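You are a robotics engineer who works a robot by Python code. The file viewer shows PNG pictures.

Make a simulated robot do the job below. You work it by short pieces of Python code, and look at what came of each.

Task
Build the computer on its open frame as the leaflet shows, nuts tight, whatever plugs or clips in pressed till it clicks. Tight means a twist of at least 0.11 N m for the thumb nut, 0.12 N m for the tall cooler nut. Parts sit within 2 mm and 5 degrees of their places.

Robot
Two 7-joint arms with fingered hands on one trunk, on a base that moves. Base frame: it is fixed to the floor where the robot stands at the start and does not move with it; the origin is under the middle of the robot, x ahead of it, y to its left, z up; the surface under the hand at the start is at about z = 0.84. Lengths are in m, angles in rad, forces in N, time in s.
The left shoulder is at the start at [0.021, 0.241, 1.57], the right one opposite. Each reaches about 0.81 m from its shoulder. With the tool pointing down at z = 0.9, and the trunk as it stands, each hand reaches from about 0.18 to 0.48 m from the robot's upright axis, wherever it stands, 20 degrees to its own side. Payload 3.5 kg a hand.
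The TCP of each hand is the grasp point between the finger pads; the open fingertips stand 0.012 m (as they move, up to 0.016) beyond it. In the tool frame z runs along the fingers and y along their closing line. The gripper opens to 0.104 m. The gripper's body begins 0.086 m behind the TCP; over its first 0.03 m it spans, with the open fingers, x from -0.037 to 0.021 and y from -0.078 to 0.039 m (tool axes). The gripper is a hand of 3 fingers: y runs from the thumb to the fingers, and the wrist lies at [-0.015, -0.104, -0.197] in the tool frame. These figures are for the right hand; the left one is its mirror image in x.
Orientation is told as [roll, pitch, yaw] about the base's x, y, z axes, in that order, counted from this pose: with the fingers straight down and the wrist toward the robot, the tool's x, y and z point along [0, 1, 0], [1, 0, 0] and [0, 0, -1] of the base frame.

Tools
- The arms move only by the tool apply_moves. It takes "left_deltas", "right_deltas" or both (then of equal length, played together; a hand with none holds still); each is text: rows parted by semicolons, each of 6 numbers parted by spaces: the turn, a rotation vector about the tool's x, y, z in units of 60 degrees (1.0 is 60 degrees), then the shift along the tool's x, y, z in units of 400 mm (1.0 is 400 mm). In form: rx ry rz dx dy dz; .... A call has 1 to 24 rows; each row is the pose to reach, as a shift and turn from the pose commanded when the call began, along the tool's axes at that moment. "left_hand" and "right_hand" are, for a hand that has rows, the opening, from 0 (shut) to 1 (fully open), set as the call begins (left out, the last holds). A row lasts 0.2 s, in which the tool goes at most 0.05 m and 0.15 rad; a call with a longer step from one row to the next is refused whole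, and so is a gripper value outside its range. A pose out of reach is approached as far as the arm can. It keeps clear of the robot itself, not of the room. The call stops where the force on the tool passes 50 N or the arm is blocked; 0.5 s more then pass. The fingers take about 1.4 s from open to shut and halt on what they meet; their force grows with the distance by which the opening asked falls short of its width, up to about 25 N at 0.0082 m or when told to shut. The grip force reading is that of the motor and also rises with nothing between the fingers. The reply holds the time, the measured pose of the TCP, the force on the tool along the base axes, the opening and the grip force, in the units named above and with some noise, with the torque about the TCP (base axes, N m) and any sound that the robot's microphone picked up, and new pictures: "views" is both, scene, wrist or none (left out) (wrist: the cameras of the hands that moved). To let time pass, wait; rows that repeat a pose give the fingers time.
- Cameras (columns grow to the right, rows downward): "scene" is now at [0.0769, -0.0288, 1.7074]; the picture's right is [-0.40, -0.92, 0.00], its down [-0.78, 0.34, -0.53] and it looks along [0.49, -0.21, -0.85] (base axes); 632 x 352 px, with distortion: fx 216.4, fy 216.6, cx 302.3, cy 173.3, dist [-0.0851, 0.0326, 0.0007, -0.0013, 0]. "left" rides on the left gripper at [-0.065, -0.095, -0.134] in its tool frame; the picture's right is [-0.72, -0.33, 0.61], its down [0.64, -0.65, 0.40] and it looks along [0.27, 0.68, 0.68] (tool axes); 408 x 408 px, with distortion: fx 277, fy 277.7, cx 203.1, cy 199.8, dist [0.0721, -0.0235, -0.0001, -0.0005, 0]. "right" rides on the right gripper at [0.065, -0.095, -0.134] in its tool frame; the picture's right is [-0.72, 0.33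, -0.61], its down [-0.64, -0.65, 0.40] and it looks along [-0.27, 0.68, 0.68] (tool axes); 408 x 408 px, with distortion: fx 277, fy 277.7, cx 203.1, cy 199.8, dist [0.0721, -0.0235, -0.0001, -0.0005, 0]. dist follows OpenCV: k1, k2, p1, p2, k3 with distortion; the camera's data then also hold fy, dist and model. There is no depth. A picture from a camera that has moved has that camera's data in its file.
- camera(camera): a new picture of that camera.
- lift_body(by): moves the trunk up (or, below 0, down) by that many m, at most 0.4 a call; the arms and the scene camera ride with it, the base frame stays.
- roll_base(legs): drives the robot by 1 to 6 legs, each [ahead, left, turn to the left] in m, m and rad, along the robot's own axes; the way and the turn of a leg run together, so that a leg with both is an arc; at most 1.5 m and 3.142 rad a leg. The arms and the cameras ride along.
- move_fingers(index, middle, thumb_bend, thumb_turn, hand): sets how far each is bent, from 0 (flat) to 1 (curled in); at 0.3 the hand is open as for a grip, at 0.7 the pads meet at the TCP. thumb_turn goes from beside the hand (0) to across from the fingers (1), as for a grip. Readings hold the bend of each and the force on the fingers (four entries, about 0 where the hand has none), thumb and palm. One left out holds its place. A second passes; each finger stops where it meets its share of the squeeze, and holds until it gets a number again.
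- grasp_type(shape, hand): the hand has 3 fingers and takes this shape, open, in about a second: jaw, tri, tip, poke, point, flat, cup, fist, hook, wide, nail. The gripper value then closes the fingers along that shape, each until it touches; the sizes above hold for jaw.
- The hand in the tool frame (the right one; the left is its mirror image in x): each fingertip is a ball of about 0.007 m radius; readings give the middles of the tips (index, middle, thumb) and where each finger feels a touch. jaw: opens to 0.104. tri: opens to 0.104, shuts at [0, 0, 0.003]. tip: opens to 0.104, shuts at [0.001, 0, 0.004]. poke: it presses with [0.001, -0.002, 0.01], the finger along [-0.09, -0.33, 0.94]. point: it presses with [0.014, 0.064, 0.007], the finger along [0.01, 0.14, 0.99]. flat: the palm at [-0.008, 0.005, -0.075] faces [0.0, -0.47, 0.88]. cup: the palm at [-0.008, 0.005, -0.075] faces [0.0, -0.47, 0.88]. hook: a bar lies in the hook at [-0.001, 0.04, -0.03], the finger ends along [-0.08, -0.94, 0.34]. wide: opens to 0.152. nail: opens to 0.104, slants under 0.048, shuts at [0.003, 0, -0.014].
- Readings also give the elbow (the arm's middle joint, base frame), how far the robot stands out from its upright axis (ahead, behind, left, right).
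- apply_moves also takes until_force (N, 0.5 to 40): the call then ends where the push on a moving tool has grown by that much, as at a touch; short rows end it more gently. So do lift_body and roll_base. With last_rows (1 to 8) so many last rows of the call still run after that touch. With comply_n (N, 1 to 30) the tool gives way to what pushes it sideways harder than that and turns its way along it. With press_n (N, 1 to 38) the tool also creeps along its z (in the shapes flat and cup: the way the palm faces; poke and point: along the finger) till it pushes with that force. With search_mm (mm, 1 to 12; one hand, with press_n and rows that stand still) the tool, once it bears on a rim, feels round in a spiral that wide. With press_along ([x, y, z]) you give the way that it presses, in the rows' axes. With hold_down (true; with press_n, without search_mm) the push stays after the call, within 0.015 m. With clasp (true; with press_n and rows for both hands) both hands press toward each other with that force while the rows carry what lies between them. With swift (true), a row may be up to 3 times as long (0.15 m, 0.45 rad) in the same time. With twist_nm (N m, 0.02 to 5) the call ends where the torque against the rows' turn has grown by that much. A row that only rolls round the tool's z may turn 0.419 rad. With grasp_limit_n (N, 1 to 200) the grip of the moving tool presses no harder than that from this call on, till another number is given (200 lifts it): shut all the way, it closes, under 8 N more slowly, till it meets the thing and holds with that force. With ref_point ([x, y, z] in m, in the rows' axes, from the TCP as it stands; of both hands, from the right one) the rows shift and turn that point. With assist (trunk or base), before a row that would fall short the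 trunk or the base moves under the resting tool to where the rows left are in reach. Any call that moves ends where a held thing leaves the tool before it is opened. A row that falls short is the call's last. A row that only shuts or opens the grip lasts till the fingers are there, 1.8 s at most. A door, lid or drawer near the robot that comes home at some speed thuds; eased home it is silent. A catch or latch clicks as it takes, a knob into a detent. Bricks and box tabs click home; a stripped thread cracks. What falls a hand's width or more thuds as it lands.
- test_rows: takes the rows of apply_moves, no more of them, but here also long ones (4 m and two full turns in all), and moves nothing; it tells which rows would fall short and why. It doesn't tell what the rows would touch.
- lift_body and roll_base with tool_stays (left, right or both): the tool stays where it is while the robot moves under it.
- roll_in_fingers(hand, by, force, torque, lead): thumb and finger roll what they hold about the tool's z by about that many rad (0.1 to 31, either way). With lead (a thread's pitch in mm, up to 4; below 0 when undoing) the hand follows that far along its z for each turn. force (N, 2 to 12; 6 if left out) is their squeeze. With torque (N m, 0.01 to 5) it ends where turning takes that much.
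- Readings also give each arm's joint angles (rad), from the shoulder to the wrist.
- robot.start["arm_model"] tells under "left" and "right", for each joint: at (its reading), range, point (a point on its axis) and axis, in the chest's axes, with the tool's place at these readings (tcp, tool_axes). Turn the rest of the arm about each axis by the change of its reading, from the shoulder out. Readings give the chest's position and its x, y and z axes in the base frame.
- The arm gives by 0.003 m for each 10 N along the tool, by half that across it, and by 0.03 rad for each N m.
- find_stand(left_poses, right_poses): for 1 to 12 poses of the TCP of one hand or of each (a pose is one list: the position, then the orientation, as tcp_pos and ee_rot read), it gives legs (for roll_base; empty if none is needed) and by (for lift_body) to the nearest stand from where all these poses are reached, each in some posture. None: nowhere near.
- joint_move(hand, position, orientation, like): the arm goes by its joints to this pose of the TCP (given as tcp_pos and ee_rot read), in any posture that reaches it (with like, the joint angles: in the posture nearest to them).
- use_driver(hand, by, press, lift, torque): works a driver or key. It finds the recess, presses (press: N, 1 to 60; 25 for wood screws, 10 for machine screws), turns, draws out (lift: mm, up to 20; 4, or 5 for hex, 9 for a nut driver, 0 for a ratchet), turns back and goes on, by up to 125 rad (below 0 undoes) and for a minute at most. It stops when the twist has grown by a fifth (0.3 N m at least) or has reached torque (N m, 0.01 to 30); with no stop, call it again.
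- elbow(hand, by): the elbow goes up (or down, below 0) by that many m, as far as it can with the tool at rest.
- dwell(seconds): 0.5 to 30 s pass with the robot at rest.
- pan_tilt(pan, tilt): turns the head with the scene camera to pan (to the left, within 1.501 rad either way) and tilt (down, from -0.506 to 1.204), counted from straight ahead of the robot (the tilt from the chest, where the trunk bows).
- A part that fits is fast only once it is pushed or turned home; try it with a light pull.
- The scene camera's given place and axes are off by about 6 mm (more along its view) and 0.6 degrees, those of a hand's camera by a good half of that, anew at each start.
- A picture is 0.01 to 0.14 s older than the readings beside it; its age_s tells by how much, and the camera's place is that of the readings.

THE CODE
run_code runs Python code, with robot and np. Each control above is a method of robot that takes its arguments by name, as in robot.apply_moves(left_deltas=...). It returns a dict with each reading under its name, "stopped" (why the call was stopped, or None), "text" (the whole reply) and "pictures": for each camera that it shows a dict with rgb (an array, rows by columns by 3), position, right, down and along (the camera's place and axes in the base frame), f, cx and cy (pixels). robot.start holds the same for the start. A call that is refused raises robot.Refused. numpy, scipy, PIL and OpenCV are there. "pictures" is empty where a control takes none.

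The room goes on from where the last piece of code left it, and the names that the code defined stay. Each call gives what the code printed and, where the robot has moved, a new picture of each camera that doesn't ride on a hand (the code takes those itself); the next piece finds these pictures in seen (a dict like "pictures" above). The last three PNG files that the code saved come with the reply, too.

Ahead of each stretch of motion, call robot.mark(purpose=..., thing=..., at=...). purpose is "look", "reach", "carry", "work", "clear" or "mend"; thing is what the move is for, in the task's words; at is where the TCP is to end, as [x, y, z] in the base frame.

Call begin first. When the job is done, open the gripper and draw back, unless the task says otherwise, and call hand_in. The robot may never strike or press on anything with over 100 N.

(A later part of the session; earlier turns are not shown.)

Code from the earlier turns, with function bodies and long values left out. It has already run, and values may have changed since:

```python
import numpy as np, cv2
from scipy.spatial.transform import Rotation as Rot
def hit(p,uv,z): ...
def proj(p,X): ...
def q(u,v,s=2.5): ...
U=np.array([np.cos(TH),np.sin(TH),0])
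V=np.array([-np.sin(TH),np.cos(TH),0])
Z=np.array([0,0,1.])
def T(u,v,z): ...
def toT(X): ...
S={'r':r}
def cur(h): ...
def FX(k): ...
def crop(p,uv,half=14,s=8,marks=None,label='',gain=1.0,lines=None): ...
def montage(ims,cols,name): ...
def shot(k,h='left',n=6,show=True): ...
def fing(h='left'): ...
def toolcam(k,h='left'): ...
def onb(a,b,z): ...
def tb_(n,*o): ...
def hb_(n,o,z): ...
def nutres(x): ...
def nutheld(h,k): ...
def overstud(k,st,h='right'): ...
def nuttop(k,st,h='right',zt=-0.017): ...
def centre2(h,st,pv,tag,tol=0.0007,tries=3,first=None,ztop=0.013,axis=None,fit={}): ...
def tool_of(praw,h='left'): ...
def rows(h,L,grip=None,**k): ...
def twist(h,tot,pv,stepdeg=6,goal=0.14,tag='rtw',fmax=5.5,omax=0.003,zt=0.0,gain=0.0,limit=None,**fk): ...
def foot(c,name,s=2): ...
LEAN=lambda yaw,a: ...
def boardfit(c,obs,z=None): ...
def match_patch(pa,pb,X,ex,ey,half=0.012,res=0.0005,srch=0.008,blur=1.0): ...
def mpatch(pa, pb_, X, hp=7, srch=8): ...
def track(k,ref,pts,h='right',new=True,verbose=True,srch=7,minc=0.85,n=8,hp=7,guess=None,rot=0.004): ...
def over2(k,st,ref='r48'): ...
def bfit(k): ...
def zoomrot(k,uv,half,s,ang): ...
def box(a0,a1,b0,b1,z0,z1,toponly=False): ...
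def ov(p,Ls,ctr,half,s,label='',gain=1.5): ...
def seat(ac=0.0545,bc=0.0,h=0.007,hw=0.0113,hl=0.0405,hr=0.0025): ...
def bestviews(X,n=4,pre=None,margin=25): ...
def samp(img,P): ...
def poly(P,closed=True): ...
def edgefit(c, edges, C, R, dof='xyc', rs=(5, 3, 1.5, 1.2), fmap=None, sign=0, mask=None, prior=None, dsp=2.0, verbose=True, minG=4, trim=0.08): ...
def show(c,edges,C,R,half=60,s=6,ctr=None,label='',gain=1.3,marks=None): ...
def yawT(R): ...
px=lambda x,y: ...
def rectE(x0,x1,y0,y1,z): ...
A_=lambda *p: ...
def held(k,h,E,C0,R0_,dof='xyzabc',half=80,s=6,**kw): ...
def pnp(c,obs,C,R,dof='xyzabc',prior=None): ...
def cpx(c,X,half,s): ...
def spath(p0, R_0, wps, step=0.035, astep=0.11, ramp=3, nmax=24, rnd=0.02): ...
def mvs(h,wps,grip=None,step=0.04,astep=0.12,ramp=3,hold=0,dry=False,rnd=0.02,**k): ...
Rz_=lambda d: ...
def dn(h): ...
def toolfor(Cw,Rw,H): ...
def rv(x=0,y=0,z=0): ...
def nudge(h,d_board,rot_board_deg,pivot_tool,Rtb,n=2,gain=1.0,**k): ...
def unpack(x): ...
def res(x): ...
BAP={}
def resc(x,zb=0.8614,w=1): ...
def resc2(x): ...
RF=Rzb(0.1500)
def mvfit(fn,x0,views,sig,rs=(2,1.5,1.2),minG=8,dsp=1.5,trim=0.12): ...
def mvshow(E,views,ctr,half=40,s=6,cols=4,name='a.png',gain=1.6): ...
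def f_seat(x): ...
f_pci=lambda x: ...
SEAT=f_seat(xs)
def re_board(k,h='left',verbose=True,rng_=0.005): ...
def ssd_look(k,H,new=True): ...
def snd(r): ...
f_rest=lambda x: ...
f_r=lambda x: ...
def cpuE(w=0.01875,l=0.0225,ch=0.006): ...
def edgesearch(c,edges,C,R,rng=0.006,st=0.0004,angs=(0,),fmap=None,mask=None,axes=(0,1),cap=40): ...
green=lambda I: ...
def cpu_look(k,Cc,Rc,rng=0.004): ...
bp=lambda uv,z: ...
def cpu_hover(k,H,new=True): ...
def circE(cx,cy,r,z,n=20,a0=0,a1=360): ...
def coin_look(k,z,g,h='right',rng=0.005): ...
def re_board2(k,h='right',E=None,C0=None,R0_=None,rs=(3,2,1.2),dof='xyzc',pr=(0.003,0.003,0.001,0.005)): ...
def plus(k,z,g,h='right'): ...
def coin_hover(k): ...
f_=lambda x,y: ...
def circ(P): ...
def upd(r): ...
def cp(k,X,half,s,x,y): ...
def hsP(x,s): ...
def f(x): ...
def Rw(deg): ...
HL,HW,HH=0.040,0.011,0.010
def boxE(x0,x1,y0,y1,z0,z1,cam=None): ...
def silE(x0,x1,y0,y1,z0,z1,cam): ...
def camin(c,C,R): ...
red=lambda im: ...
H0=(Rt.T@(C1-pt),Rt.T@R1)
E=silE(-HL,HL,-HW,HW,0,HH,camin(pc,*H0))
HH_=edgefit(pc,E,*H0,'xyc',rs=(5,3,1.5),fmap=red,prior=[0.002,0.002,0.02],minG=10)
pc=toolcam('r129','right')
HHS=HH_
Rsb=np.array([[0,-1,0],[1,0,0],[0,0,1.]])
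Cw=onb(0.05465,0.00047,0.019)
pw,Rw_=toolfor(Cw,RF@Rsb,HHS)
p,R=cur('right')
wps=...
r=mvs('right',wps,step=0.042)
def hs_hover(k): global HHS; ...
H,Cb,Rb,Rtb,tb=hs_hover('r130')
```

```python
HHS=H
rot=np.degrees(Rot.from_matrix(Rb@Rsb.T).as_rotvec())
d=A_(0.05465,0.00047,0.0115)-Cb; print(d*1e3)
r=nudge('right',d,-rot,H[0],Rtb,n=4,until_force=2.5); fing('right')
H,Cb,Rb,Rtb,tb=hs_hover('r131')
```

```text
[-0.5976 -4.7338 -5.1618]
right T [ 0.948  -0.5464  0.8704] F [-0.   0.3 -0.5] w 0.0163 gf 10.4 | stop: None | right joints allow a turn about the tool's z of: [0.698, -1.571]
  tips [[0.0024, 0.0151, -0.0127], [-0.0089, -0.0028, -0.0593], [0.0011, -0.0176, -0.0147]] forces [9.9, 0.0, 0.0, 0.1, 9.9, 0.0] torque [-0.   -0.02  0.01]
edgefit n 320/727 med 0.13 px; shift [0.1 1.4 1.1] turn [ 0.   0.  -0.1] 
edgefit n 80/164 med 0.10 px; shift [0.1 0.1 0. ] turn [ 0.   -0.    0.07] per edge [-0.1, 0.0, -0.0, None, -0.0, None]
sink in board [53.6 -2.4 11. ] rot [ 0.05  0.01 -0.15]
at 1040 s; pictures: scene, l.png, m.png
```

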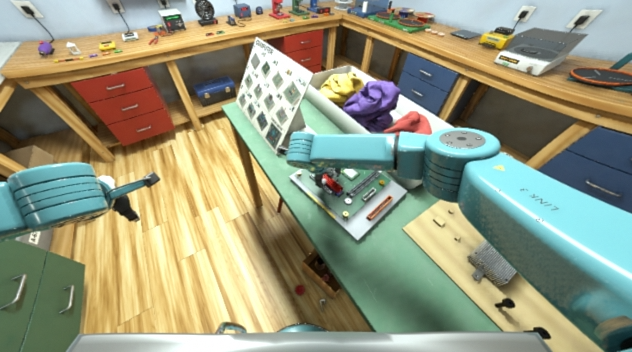

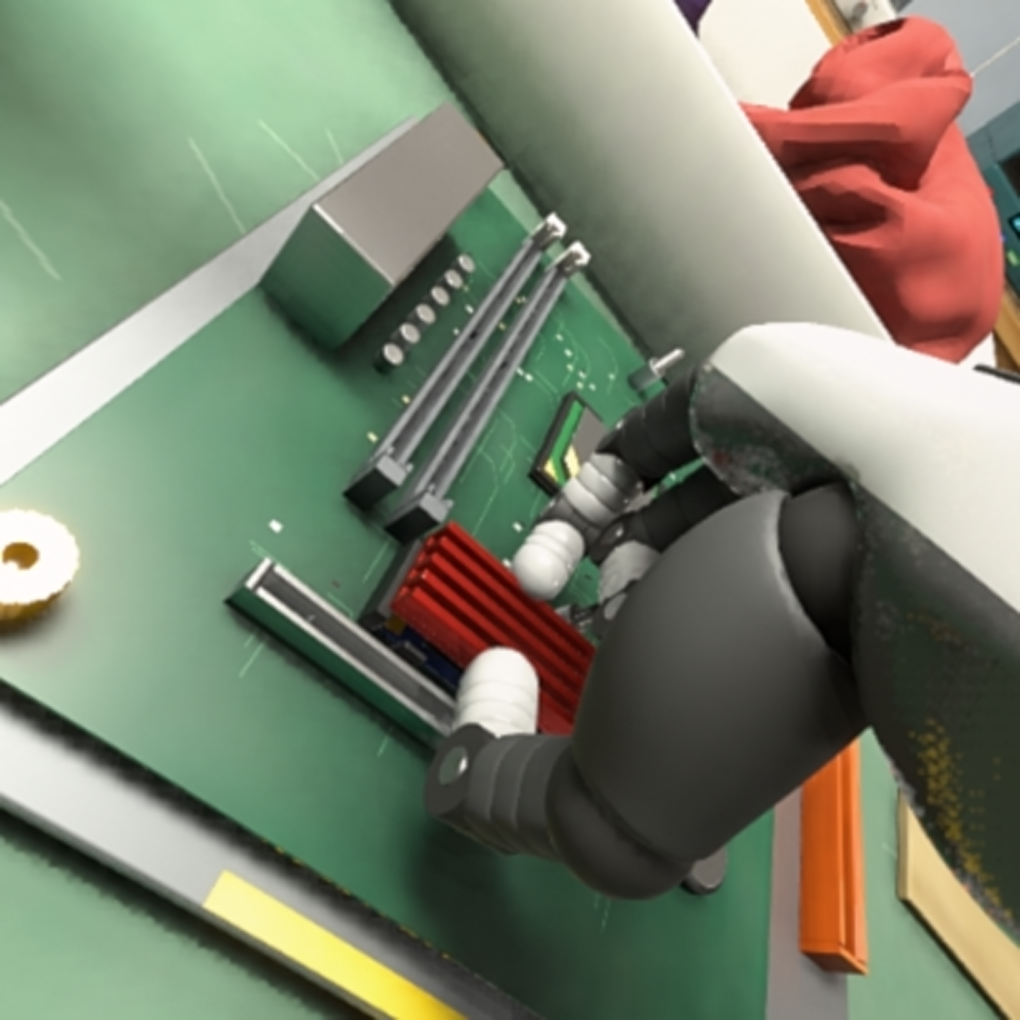

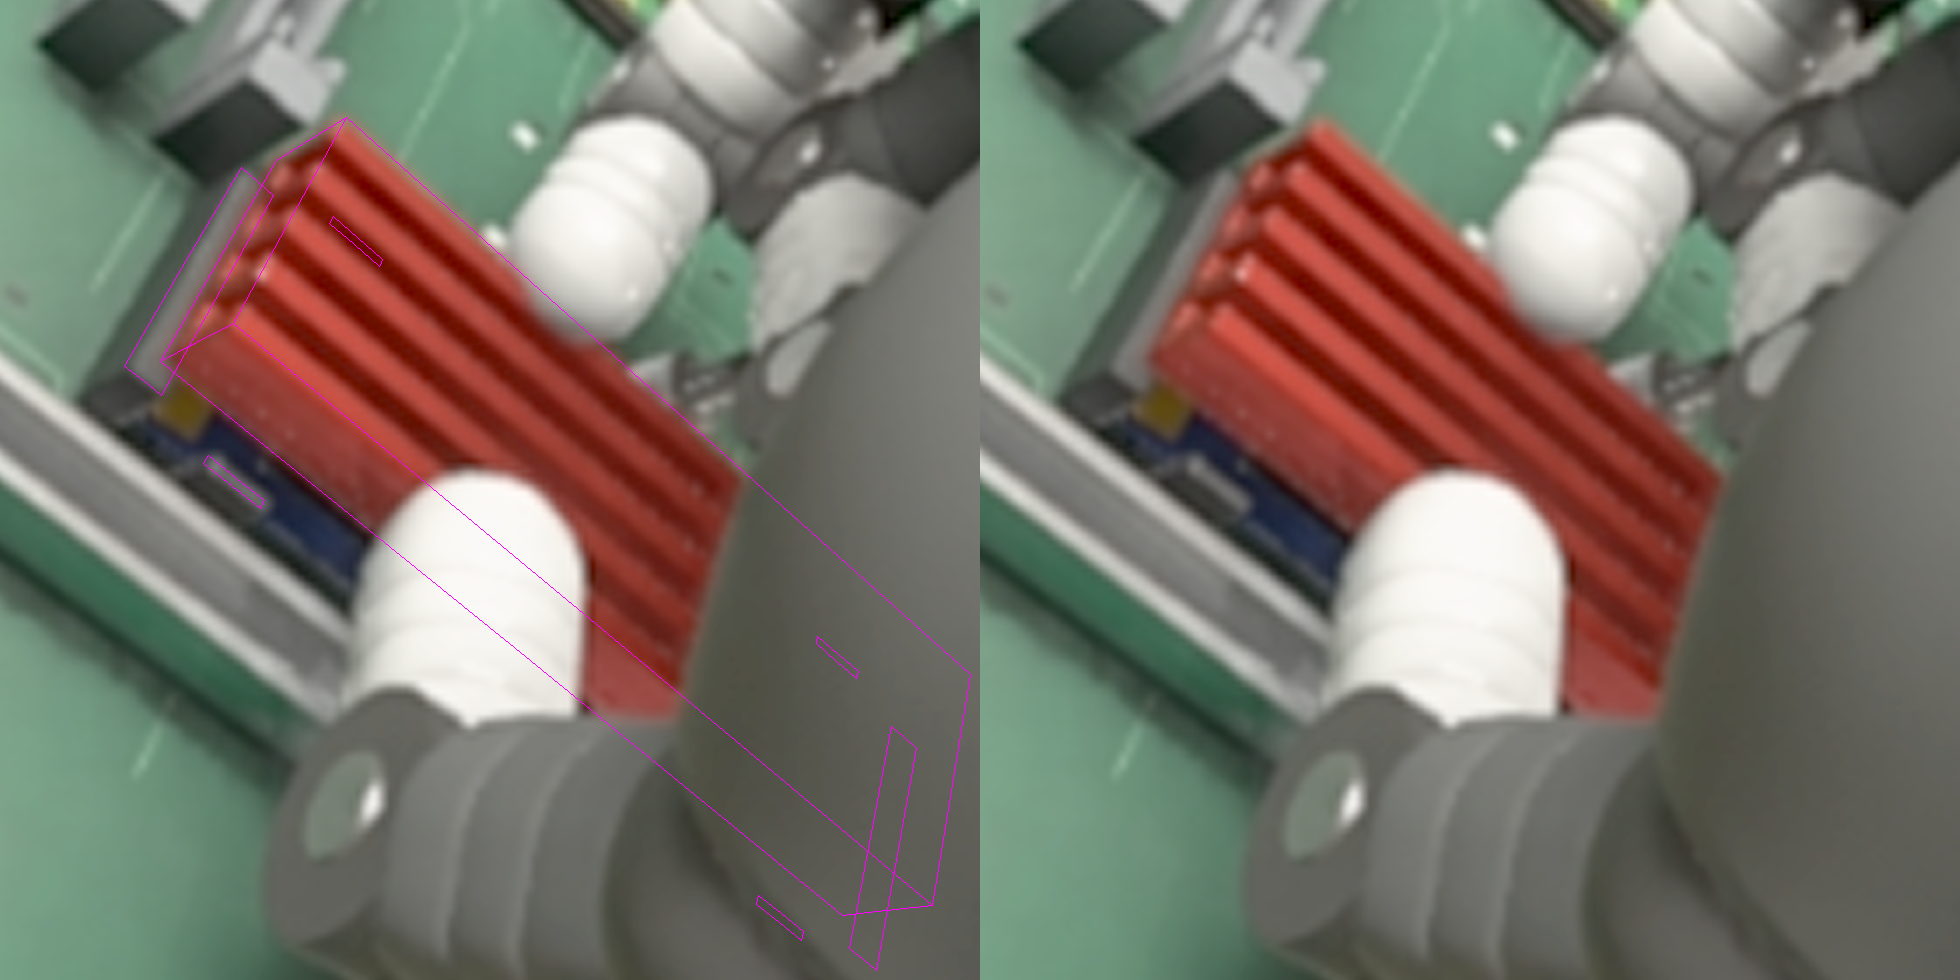

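```python
HHS=H
d=A_(0.05465,0.00047,0.0098)-Cb; print(d*1e3)
r=nudge('right',d,(0,0,0.15),H[0],Rtb,n=3,until_force=2.5); fing('right')
H,Cb,Rb,Rtb,tb=hs_hover('r132')
```

```text
[ 1.0701  2.8721 -1.1635]
right T [ 0.9484 -0.545   0.8703] F [-0.7 -0.4 -0.5] w 0.0163 gf 10.1 | stop: None | right joints allow a turn about the tool's z of: [0.698, -1.571]
  tips [[0.0024, 0.0151, -0.0127], [-0.0089, -0.0028, -0.0593], [0.0011, -0.0176, -0.0147]] forces [10.0, 0.0, 0.0, 0.0, 10.1, 0.1] torque [-0.03 -0.02  0.01]
edgefit n 323/736 med 0.12 px; shift [ 0.7  1.4 -0.1] turn [0.   0.   0.04] 
edgefit n 80/164 med 0.14 px; shift [-0.1 -0.   0. ] turn [ 0.   -0.33  0.12] per edge [0.1, -0.0, 0.0, None, -0.0, None]
sink in board [53.7  0.1 10.1] rot [ 0.39 -0.02 -0.05]
at 1042 s; pictures: scene, l.png, m.png
```

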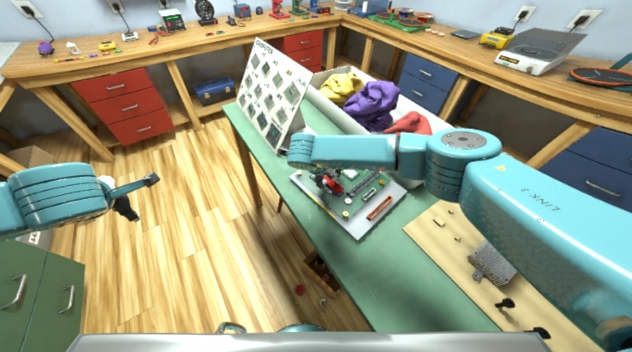

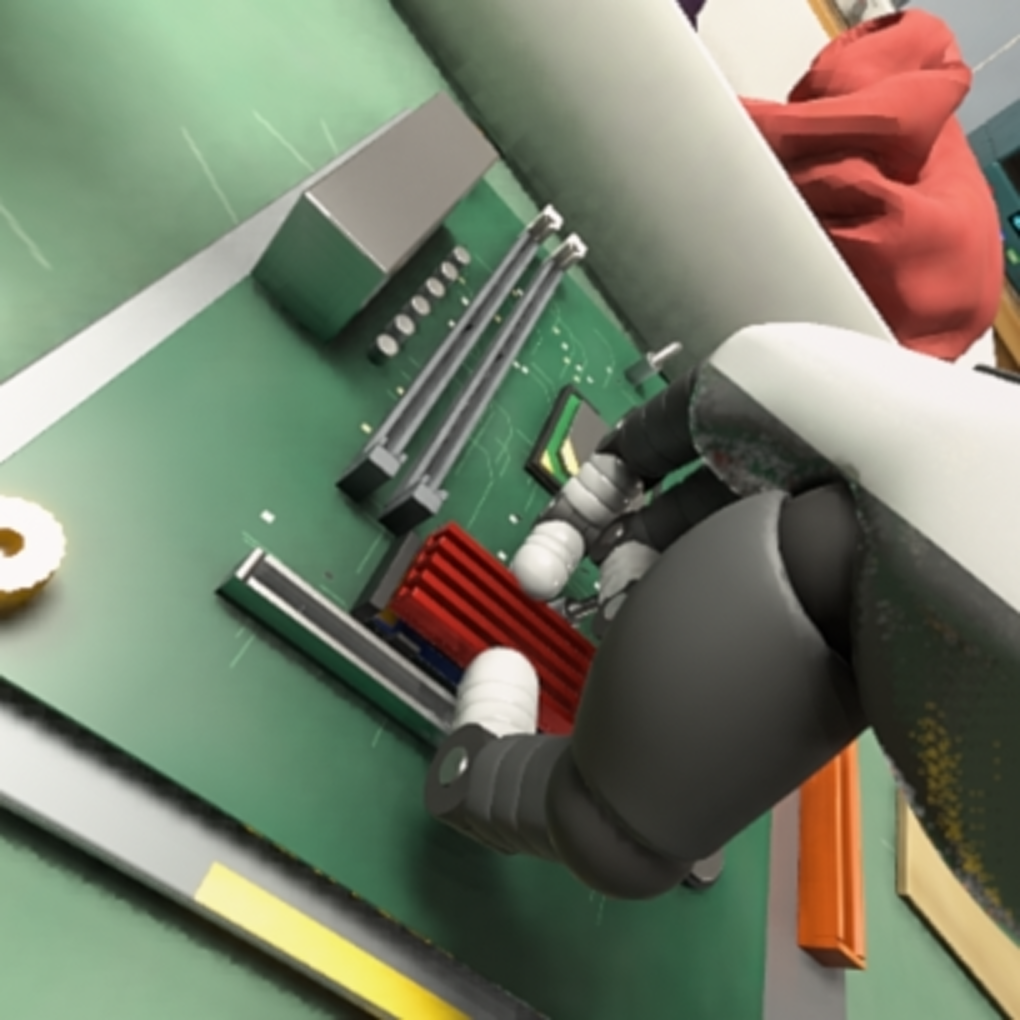

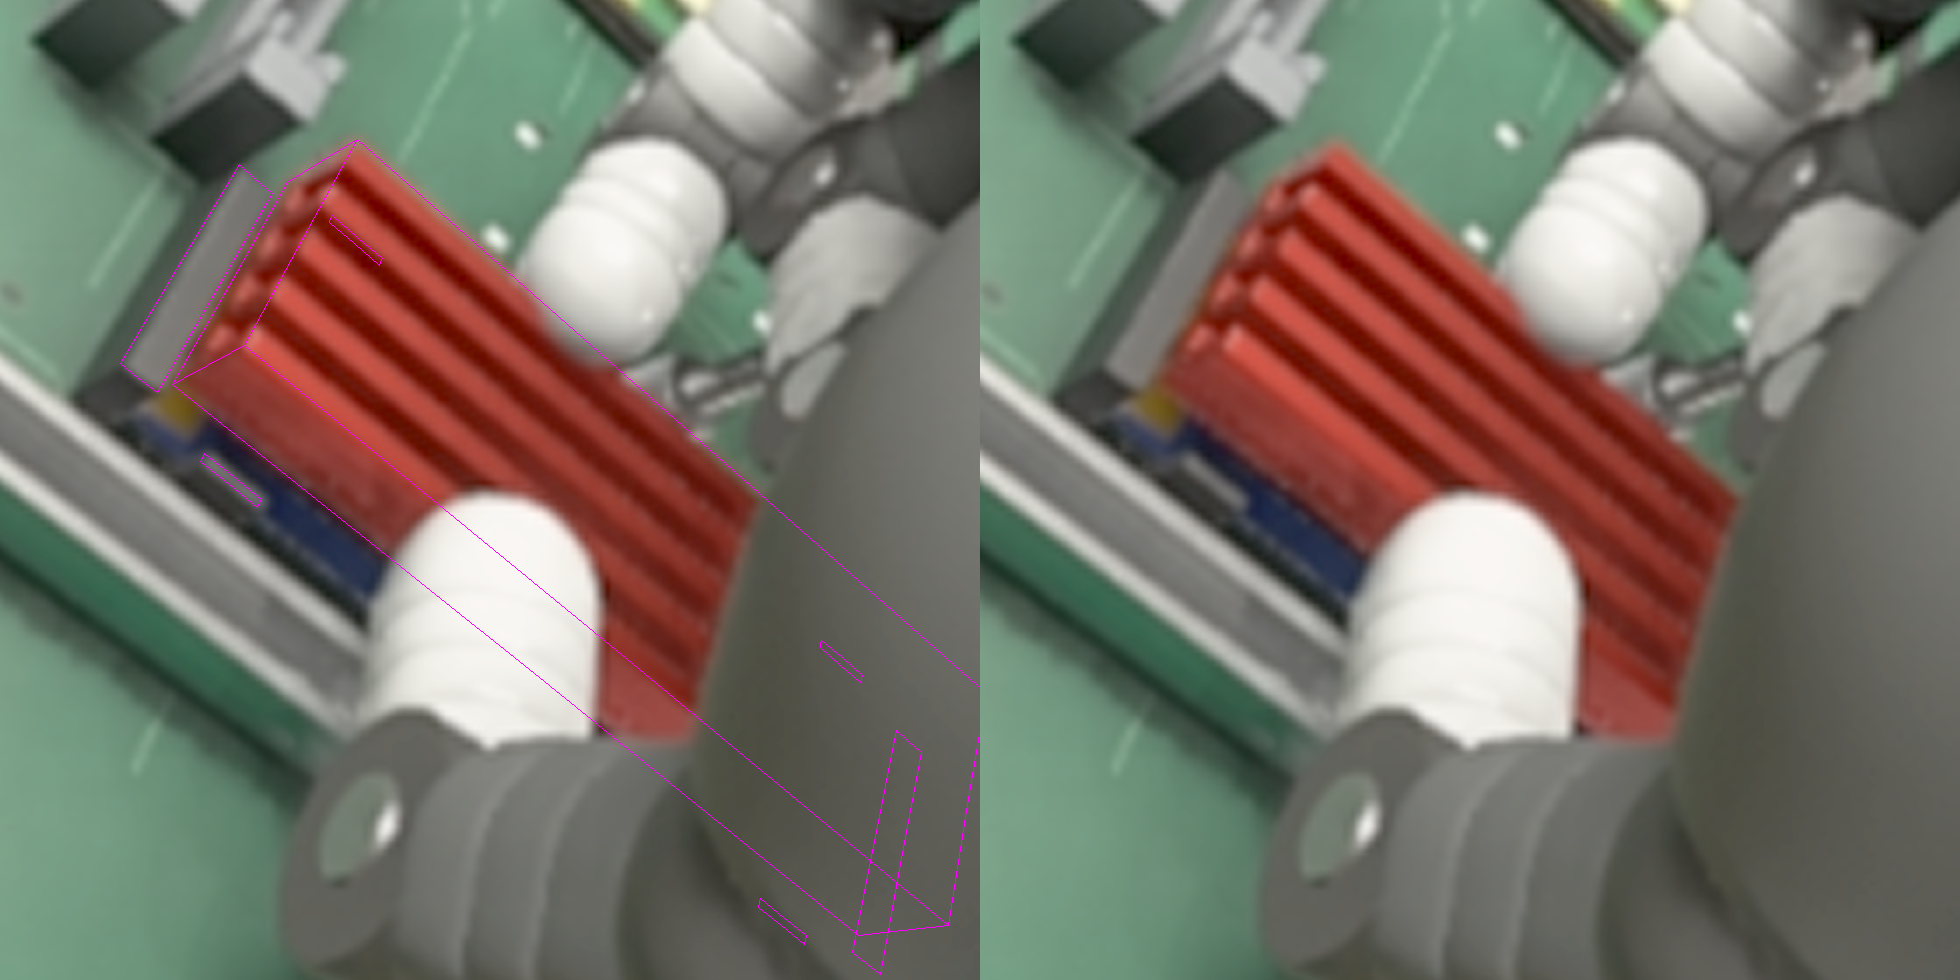

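```python
def rowsb(h,Lb,Rtb,**k):
    """rows given as shifts in board axes (mm)"""
    return rows(h,[(0,0,0,*(Rtb.T@(np.array(d,float)*1e-3))) for d in Lb],**k)
r=rowsb('right',[(1.1,0.3,-0.2),(1.1,0.3,-1.5),(1.1,0.3,-3),(1.1,0.3,-4.5),(1.1,0.3,-5.5)],Rtb,until_force=2.5); fing('right')
H,Cb,Rb,Rtb,tb=hs_hover('r133')
```

```text
>>>> heard: snap
right T [ 0.9491 -0.5436  0.8645] F [ 0.5 -0.7 -1.5] w 0.0161 gf 10.1 | stop: stopped in row 5 (right hand): the force on the tool changed by as much as was asked; the commanded pose now lies on the row's line, as far along as the tool got | right joints allow a turn about the tool's z of: [0.698, -1.571] / heard: snap / stopped in row 5 (right hand): the force on the tool changed by as much as was asked; the commanded pose now lies on the row's line, as far along as the tool got
  tips [[0.0024, 0.0151, -0.0127], [-0.0089, -0.0028, -0.0593], [0.0011, -0.0176, -0.0147]] forces [9.9, 0.0, 0.1, 0.1, 10.8, 0.0] torque [ 0.02 -0.09 -0.02]
edgefit n 328/743 med 0.11 px; shift [-1.2  0.5 -0.4] turn [0. 0. 0.] 
edgefit n 81/164 med 0.16 px; shift [-0.   0.1  0. ] turn [ 0.   -0.03  0.28] per edge [0.1, -0.0, 0.1, None, -0.1, None]
sink in board [55.6  0.7  6.9] rot [ 0.07 -0.03  0.09]
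at 1043 s; pictures: scene, l.png, m.png
```

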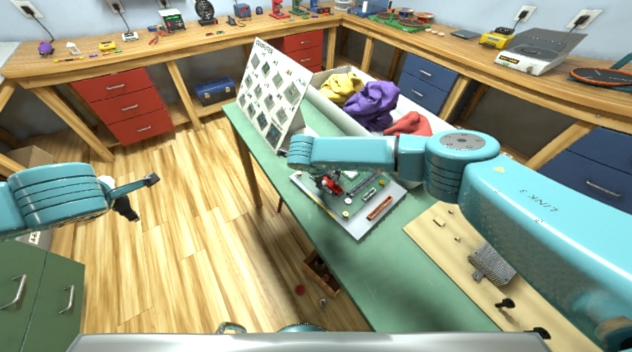

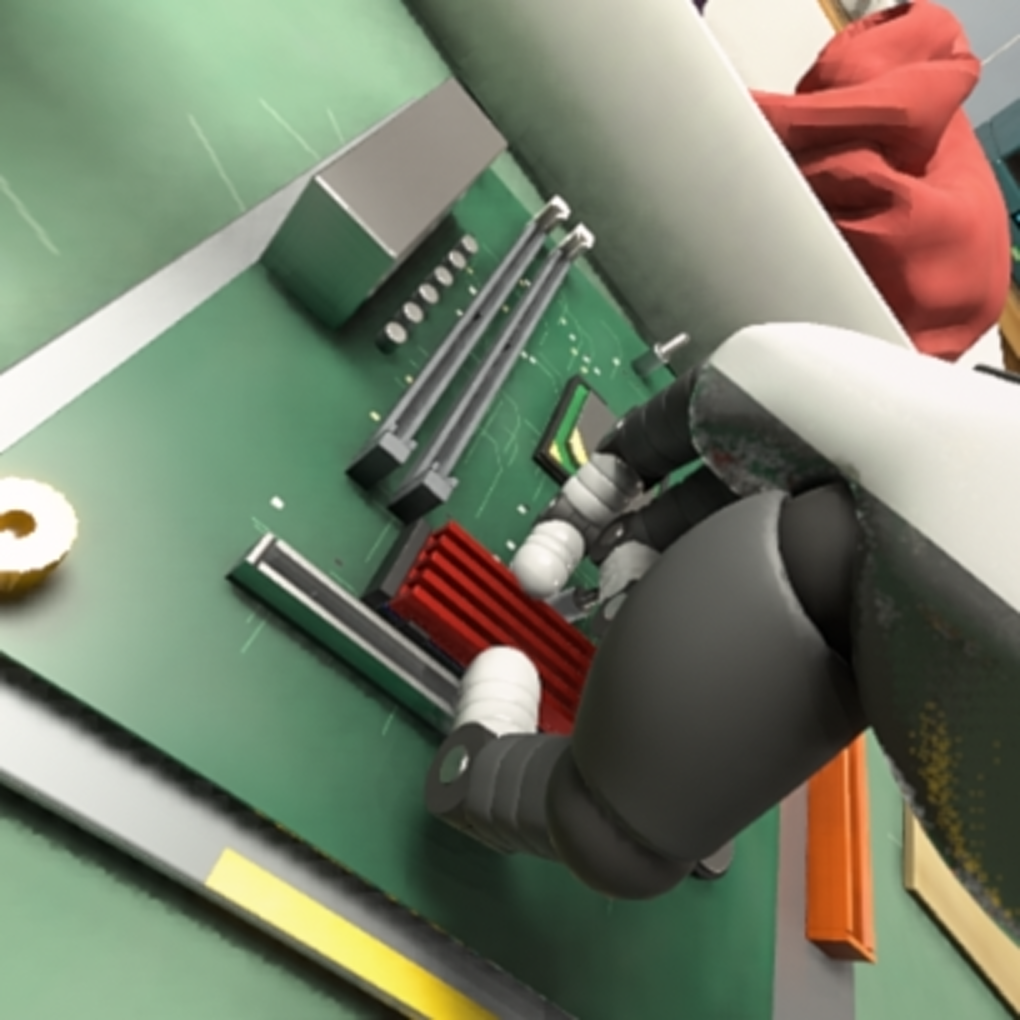

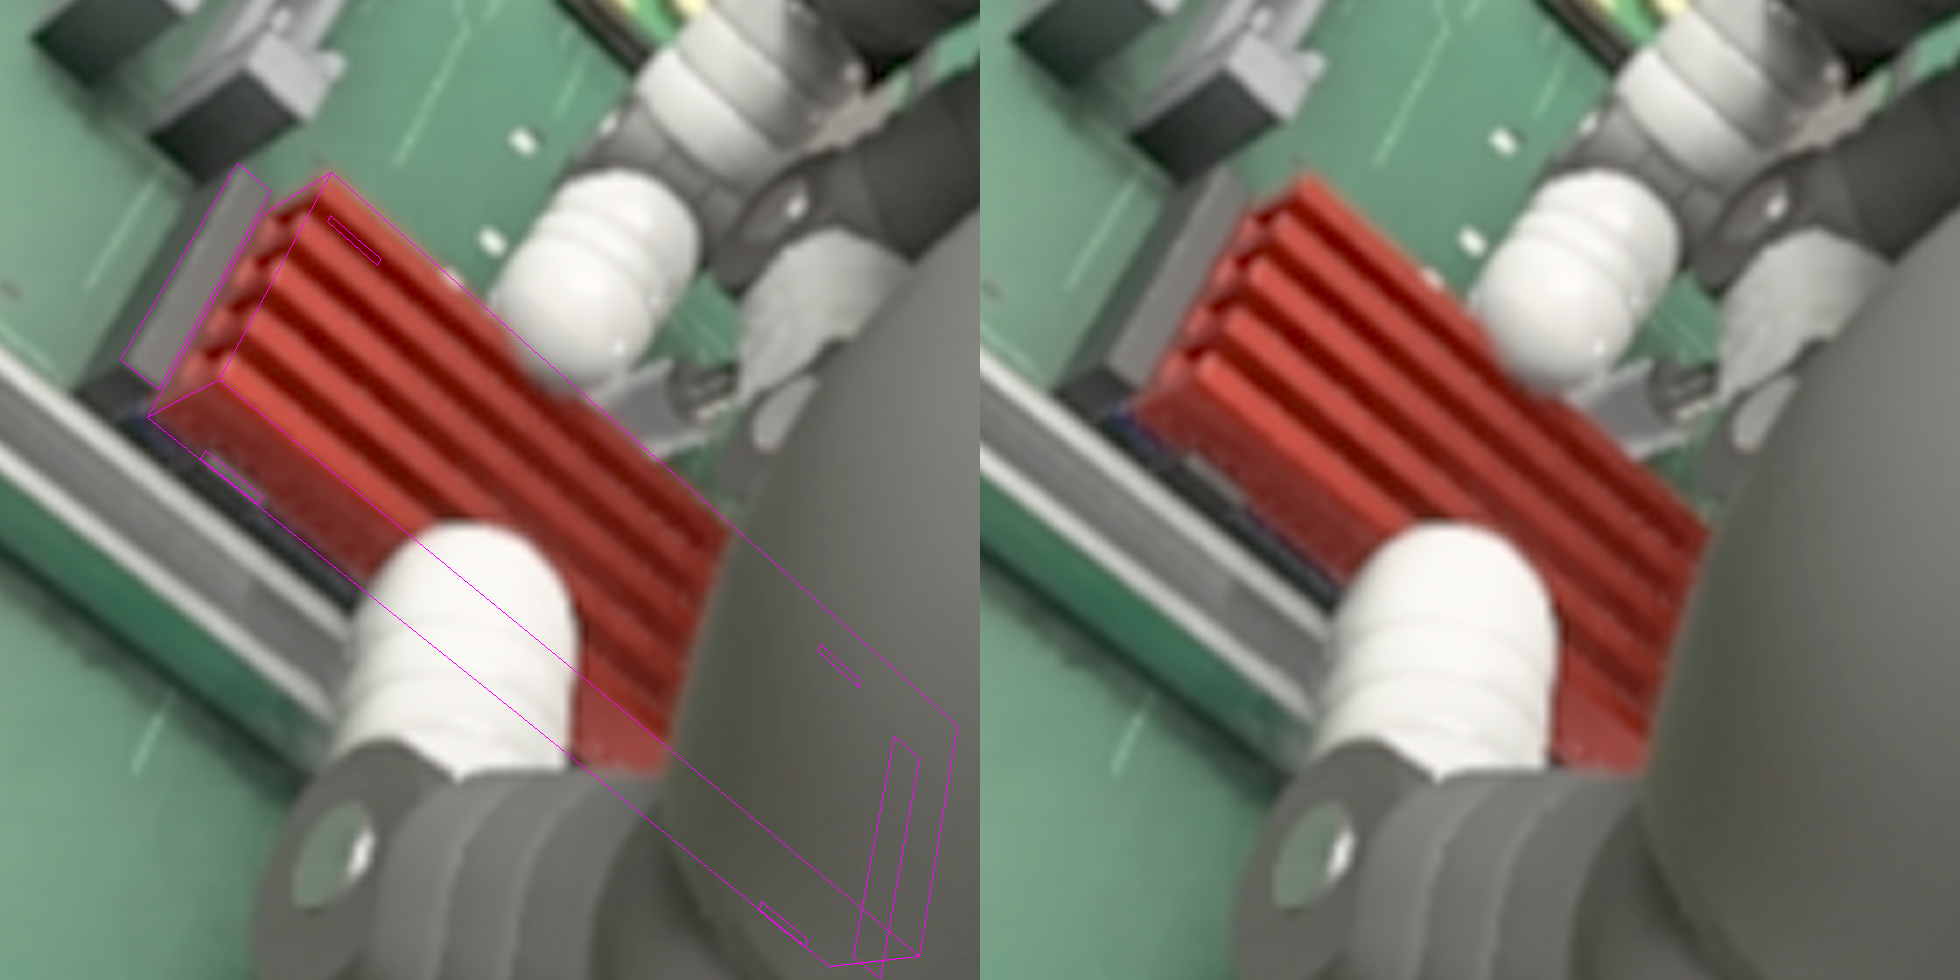

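```python
for X in (T(0.71,0.075,0.87),T(0.765,0.075,0.87),T(0.82,0.075,0.87),T(0.765,0.155,0.87),T(0.71,0.195,0.87),T(0.82,0.195,0.87)):
    print(toT(X),[(k,round(d,2)) for d,k,uv in bestviews(X)[:14]])
for X in ((0.036,-0.053,0.008),(-0.03,-0.053,0.007),(-0.097,-0.053,0.008),(0.036,0.062,0.008),(-0.03,0.062,0.007),(-0.097,0.062,0.008)):
    print(X,[(k,round(d,2)) for d,k,uv in bestviews(onb(*X))[:14]])
print(list(BAP.keys()))
```

```text
[0.71  0.075 0.87 ] [('r99', np.float64(0.1)), ('M2', np.float64(0.37)), ('N24', np.float64(0.4)), ('N23', np.float64(0.4)), ('N19', np.float64(0.41)), ('N20', np.float64(0.41)), ('N12', np.float64(0.41)), ('N13', np.float64(0.41)), ('F1', np.float64(0.86)), ('L2', np.float64(1.55))]
[0.765 0.075 0.87 ] [('M2', np.float64(0.36)), ('N24', np.float64(0.36)), ('N23', np.float64(0.37)), ('N19', np.float64(0.37)), ('N20', np.float64(0.37)), ('N12', np.float64(0.38)), ('N13', np.float64(0.38)), ('F1', np.float64(0.85)), ('L2', np.float64(1.53))]
[0.82  0.075 0.87 ] [('N24', np.float64(0.33)), ('N23', np.float64(0.33)), ('N19', np.float64(0.34)), ('N20', np.float64(0.34)), ('N12', np.float64(0.35)), ('N13', np.float64(0.35)), ('F1', np.float64(0.84)), ('L2', np.float64(1.51))]
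[0.765 0.155 0.87 ] [('M2', np.float64(0.41)), ('r0', np.float64(0.42)), ('N24', np.float64(0.43)), ('N19', np.float64(0.43)), ('N20', np.float64(0.43)), ('N12', np.float64(0.44)), ('N13', np.float64(0.44)), ('F1', np.float64(0.92)), ('L2', np.float64(1.6))]
[0.71  0.195 0.87 ] [('M2', np.float64(0.45)), ('r0', np.float64(0.46)), ('N24', np.float64(0.49)), ('N23', np.float64(0.49)), ('N19', np.float64(0.49)), ('N20', np.float64(0.49)), ('N12', np.float64(0.5)), ('N13', np.float64(0.5)), ('F1', np.float64(0.97)), ('L2', np.float64(1.66))]
[0.82  0.195 0.87 ] [('r0', np.float64(0.38)), ('A1', np.float64(0.8)), ('A2', np.float64(0.8)), ('F1', np.float64(0.95))]
(0.036, -0.053, 0.008) [('r133', np.float64(0.17)), ('r132', np.float64(0.17)), ('r89', np.float64(0.17)), ('r131', np.float64(0.17)), ('r90', np.float64(0.17)), ('r88', np.float64(0.17)), ('r87', np.float64(0.17)), ('r130', np.float64(0.17)), ('r94', np.float64(0.18)), ('r93', np.float64(0.18)), ('r92', np.float64(0.19)), ('B26', np.float64(0.19)), ('r9', np.float64(0.19)), ('r8', np.float64(0.19))]
(-0.03, -0.053, 0.007) [('N1o3', np.float64(0.17)), ('N1o2', np.float64(0.17)), ('B26', np.float64(0.18)), ('N1o1', np.float64(0.18)), ('N1n', np.float64(0.18)), ('N1o0', np.float64(0.18)), ('tw3', np.float64(0.19)), ('B25', np.float64(0.19)), ('B23', np.float64(0.19)), ('tw2', np.float64(0.19)), ('B24', np.float64(0.19)), ('N1q', np.float64(0.19)), ('B22', np.float64(0.19)), ('tw1', np.float64(0.2))]
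(-0.097, -0.053, 0.008) [('S5', np.float64(0.15)), ('S6', np.float64(0.15)), ('N1a', np.float64(0.15)), ('S3', np.float64(0.15)), ('N1b', np.float64(0.15)), ('S4', np.float64(0.15)), ('S2', np.float64(0.16)), ('N1q', np.float64(0.16)), ('tw4', np.float64(0.16)), ('tw5', np.float64(0.16)), ('N1o2', np.float64(0.16)), ('N1o3', np.float64(0.16)), ('N1n', np.float64(0.16)), ('N1o0', np.float64(0.16))]
(0.036, 0.062, 0.008) [('r111', np.float64(0.13)), ('r110', np.float64(0.14)), ('r108', np.float64(0.14)), ('r25', np.float64(0.19)), ('r24', np.float64(0.19)), ('r37', np.float64(0.19)), ('r36', np.float64(0.19)), ('r95', np.float64(0.19)), ('r23', np.float64(0.19)), ('r38', np.float64(0.19)), ('r35', np.float64(0.19)), ('r22', np.float64(0.19)), ('r31', np.float64(0.2)), ('r33', np.float64(0.2))]
(-0.03, 0.062, 0.007) [('r26', np.float64(0.13)), ('r111', np.float64(0.14)), ('r109', np.float64(0.15)), ('r110', np.float64(0.15)), ('r108', np.float64(0.15)), ('rtw6', np.float64(0.15)), ('r39', np.float64(0.15)), ('rtw5', np.float64(0.15)), ('rtw4', np.float64(0.16)), ('r40', np.float64(0.17)), ('r112', np.float64(0.17)), ('r37', np.float64(0.18)), ('r36', np.float64(0.18)), ('r38', np.float64(0.18))]
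(-0.097, 0.062, 0.008) [('r26', np.float64(0.17)), ('r40', np.float64(0.21)), ('r69', np.float64(0.25)), ('r68', np.float64(0.26)), ('r74', np.float64(0.26)), ('r75', np.float64(0.26)), ('r71', np.float64(0.26)), ('r19', np.float64(0.31)), ('B20', np.float64(0.35)), ('G1', np.float64(0.38)), ('N21', np.float64(0.52)), ('r64', np.float64(0.58)), ('r65', np.float64(0.58)), ('r66', np.float64(0.58))]
['B1', 'B2', 'B3', 'M1', 'M2', 'B9', 'B10', 'B11', 'B14', 'B16', 'G1', 'N1b', 'N1i', 'N1j', 'N1r', 'r18', 'r22', 'r23', 'r24', 'r25', 'r27', 'r28', 'r29', 'r30', 'r31', 'r32', 'r33', 'r35', 'r36', 'r37', 'r38', 'r39', 'r40', 'r48', 'r52', 'r61', 'r62', 'r67', 'r87', 'r88', 'r89', 'r90', 'r91', 'r95', 'r108', 'r112']
at 1043 s; pictures: none, as the robot has not moved
```

```python
def cv(k,X,half,s,gain=1.6):
    c=FX(k); return crop(c,proj(c,X),half,s,gain=gain,label=k)
ims=[cv('r133',onb(0.036,-0.053,0.008),32,10),cv('r111',onb(0.036,0.062,0.008),40,8),cv('r26',onb(-0.097,0.062,0.008),32,10),cv('S5',onb(-0.097,-0.053,0.008),40,8),cv('N1o3',onb(-0.03,-0.053,0.007),80,4),cv('r26',onb(-0.03,0.062,0.007),80,4)]
montage(ims,3,'a.png')
ims=[cv('r99',T(0.71,0.075,0.87),106,3),cv('r98',T(0.71,0.075,0.87),106,3),cv('N24',T(0.765,0.135,0.87),80,4),cv('r0',T(0.765,0.135,0.87),80,4),cv('M2',T(0.765,0.135,0.87),80,4),cv('N12',T(0.765,0.135,0.87),80,4)]
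montage(ims,3,'m.png')
```

```text
at 1043 s; pictures: a.png, m.png
```

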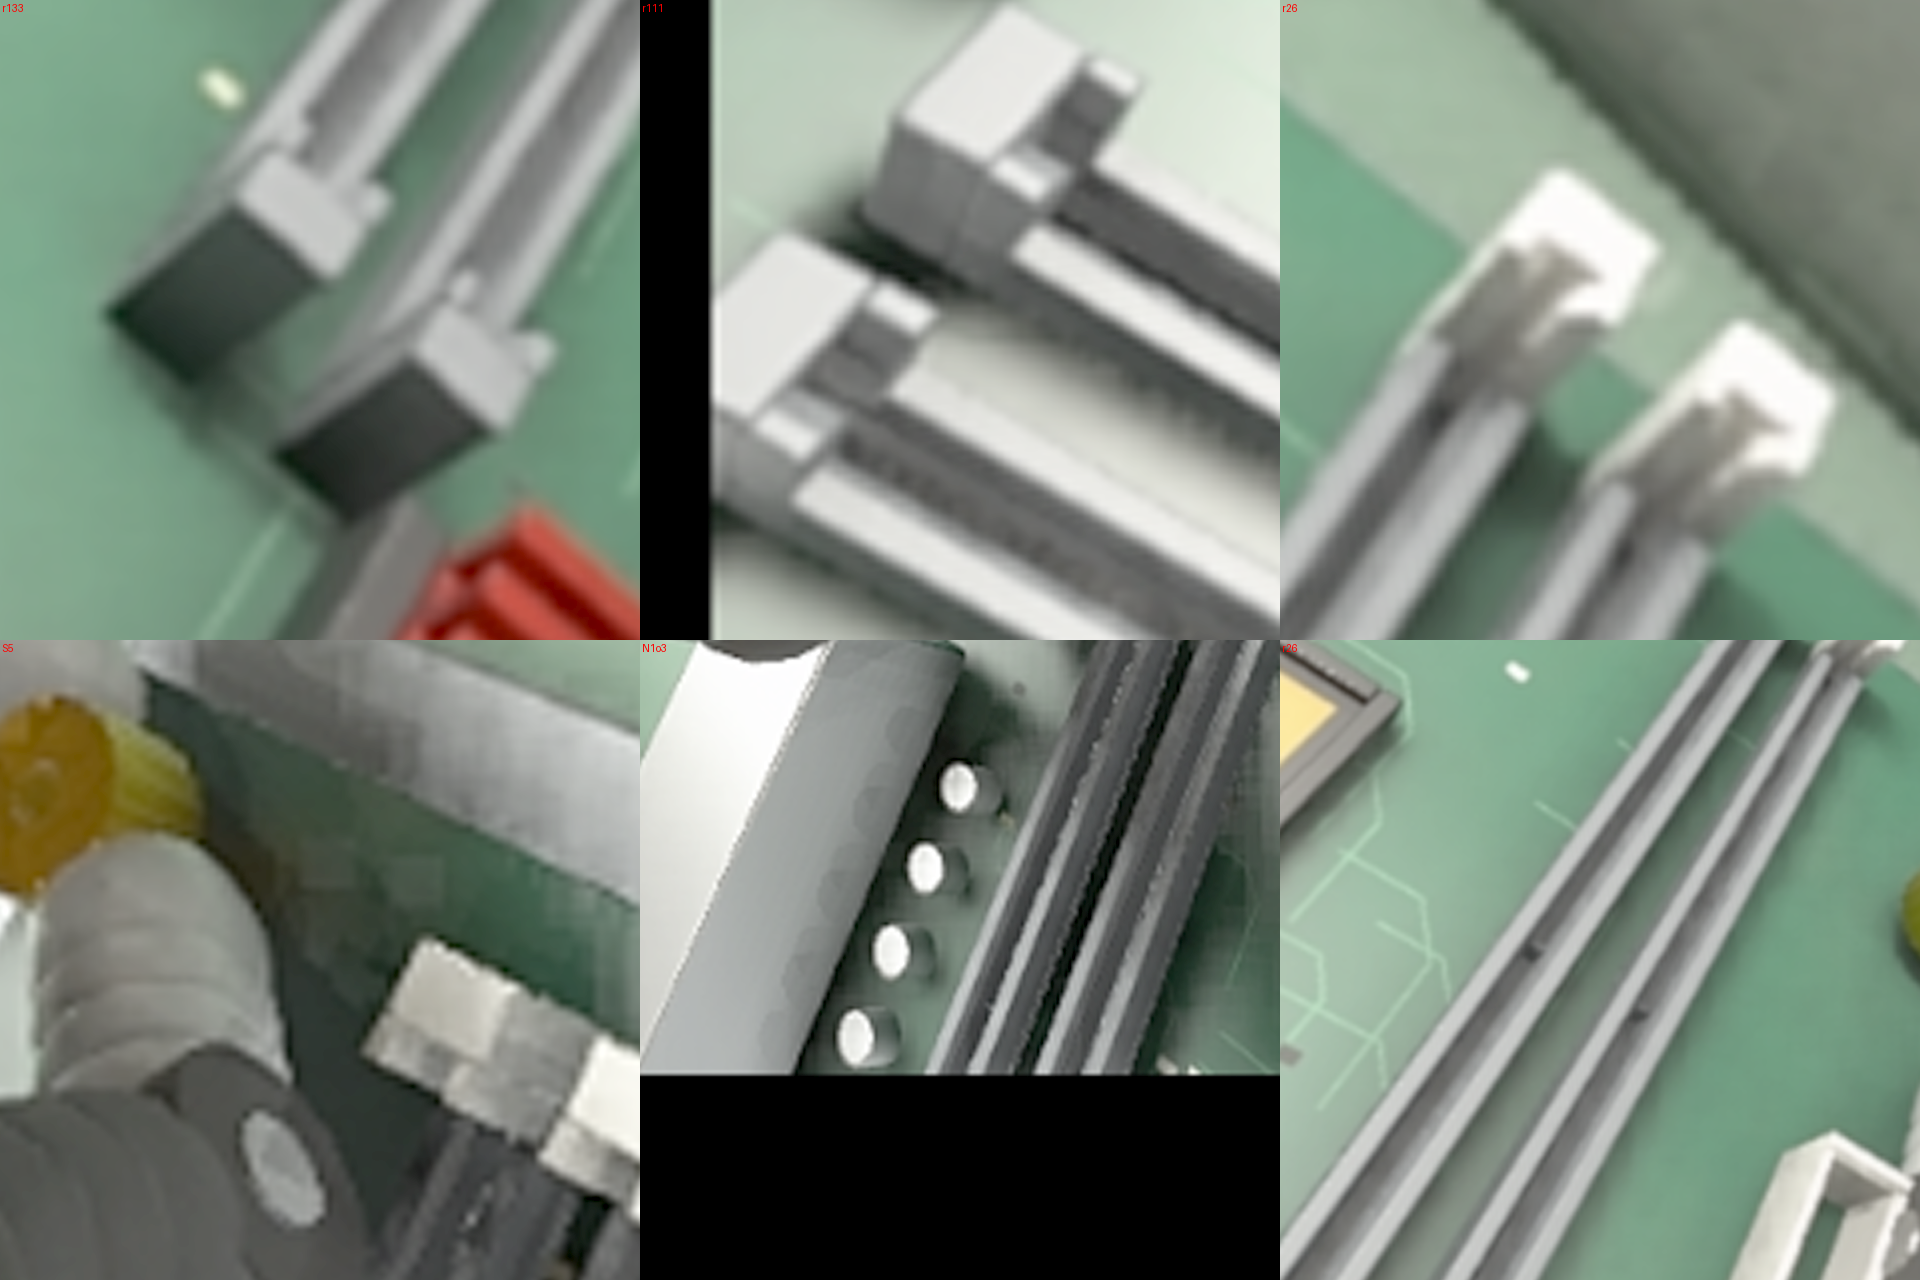

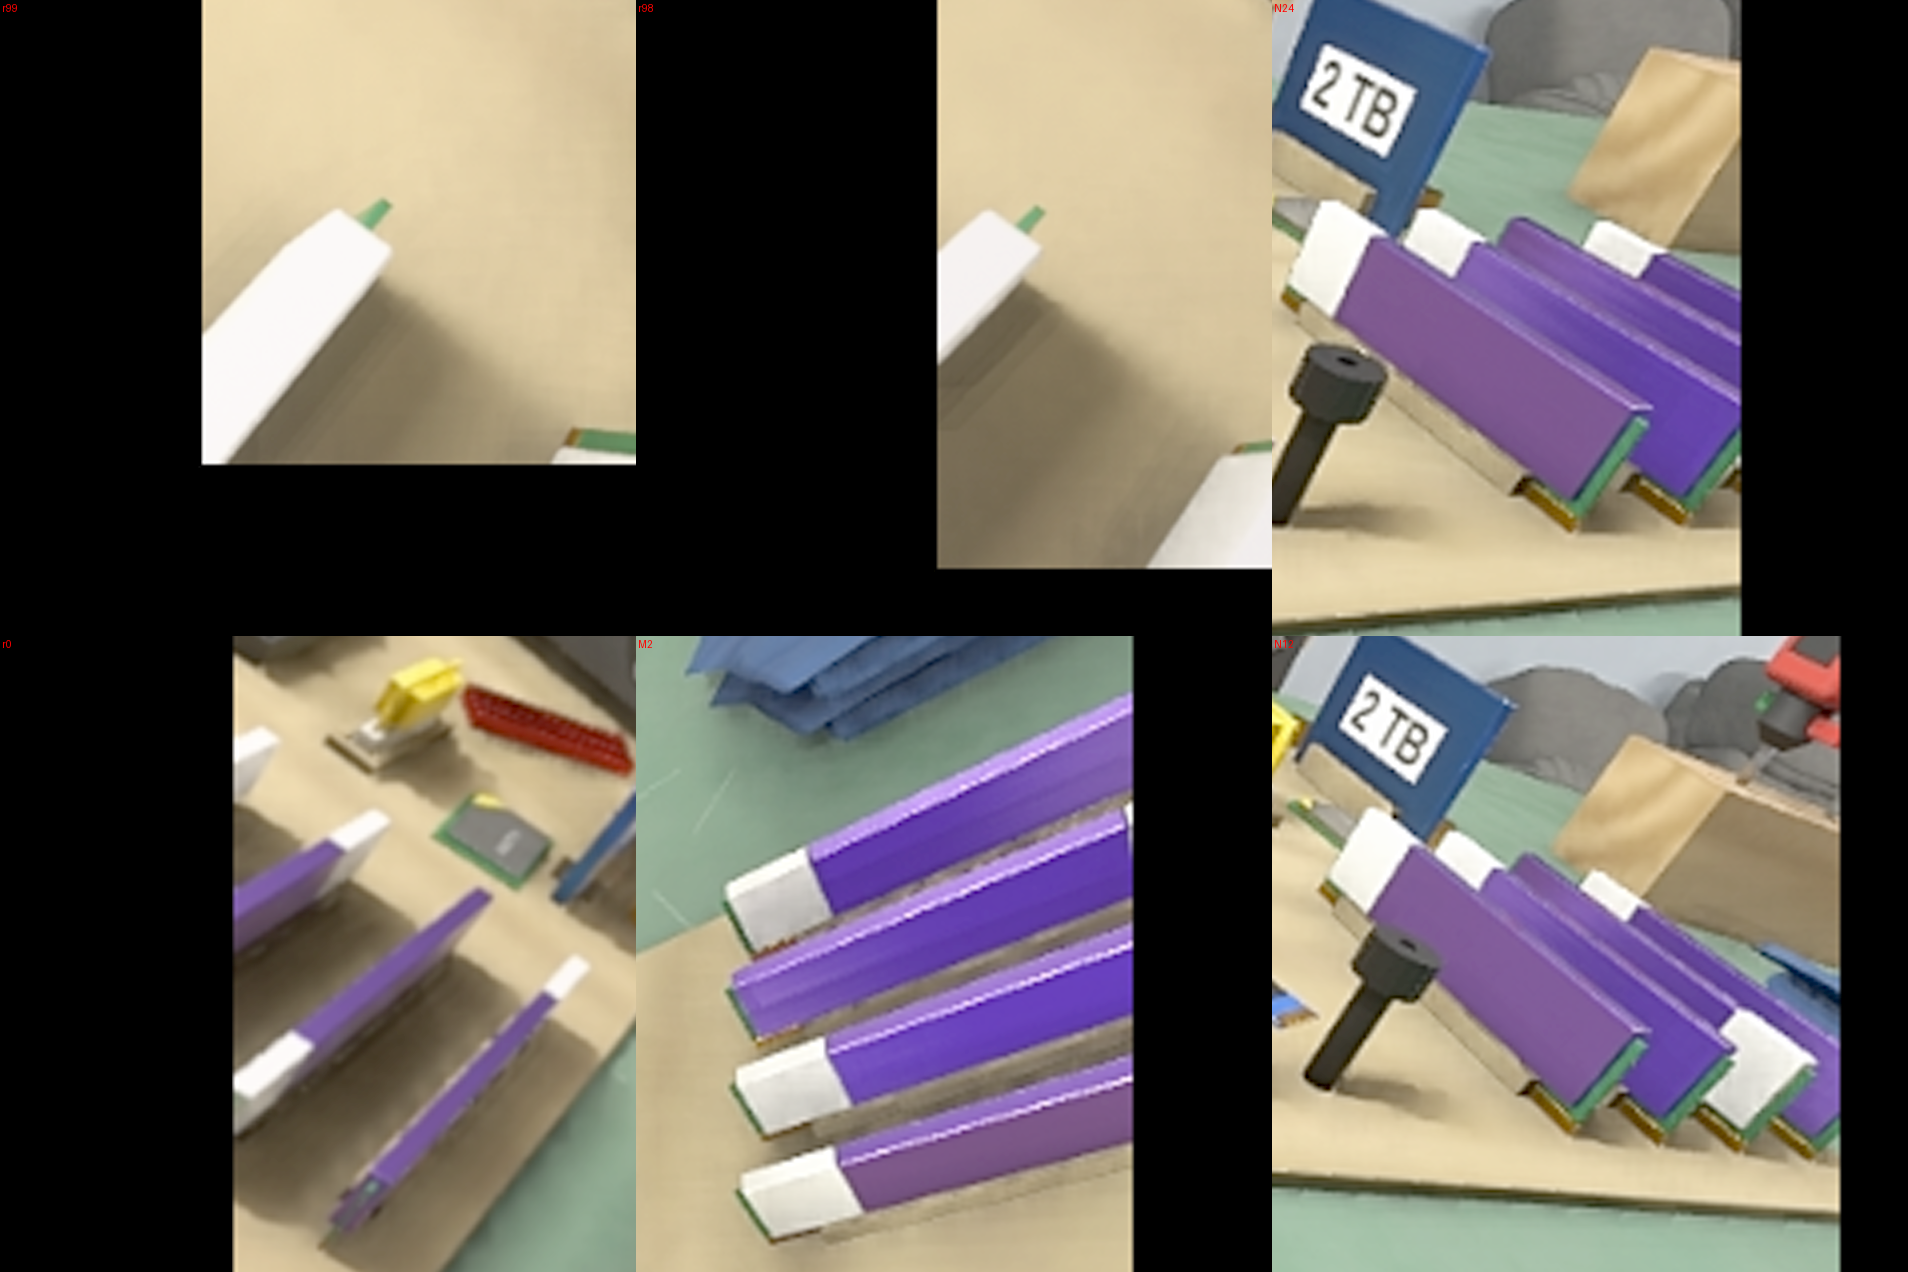

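```python
def hitx(pc,uv,x):
    a=hit(pc,np.array([uv]),0.0)[0]; d=a-pc['position']; return pc['position']+d*(x-pc['position'][0])/d[0]
for k,uv in (('r127',q(431,818)),('r133',q(454,765))):
    pc=toolcam(k,'right')
    for x in (0.008,0.012,0.016): print(k,x,(hitx(pc,uv,x)*1e3).round(1))
pc=toolcam('r133','right')
G=[]
for y in np.arange(-0.07,0.061,0.01): G.append(proj(pc,np.array([[0.003,y,z] for z in np.linspace(-0.06,0,7)])))
for z in np.arange(-0.06,0.001,0.01): G.append(proj(pc,np.array([[0.003,y,z] for y in np.linspace(-0.07,0.06,14)])))
crop(pc,(235,255),110,8,lines=G,gain=1.5).save('m.png')
print(S['r']['right_finger_bends'] if 'right_finger_bends' in S['r'] else [k for k in S['r'] if k.startswith('right')])
```

```text
r127 0.008 [  8.  -16.6 -23.2]
r127 0.012 [ 12.  -21.8 -30.9]
r127 0.016 [ 16.  -27.  -38.6]
r133 0.008 [  8.  -17.  -23.8]
r133 0.012 [ 12.  -22.2 -31.5]
r133 0.016 [ 16.  -27.4 -39.1]
['right_tcp_pos', 'right_ee_rot', 'right_wrist_force', 'right_ft_torque', 'right_gripper_width', 'right_finger_force', 'right_shape', 'right_bend', 'right_finger forces', 'right_fingertips', 'right_touch', 'right_joint angles', 'right_elbow', "right joints allow a turn about the tool's z of"]
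at 1043 s; pictures: m.png
```

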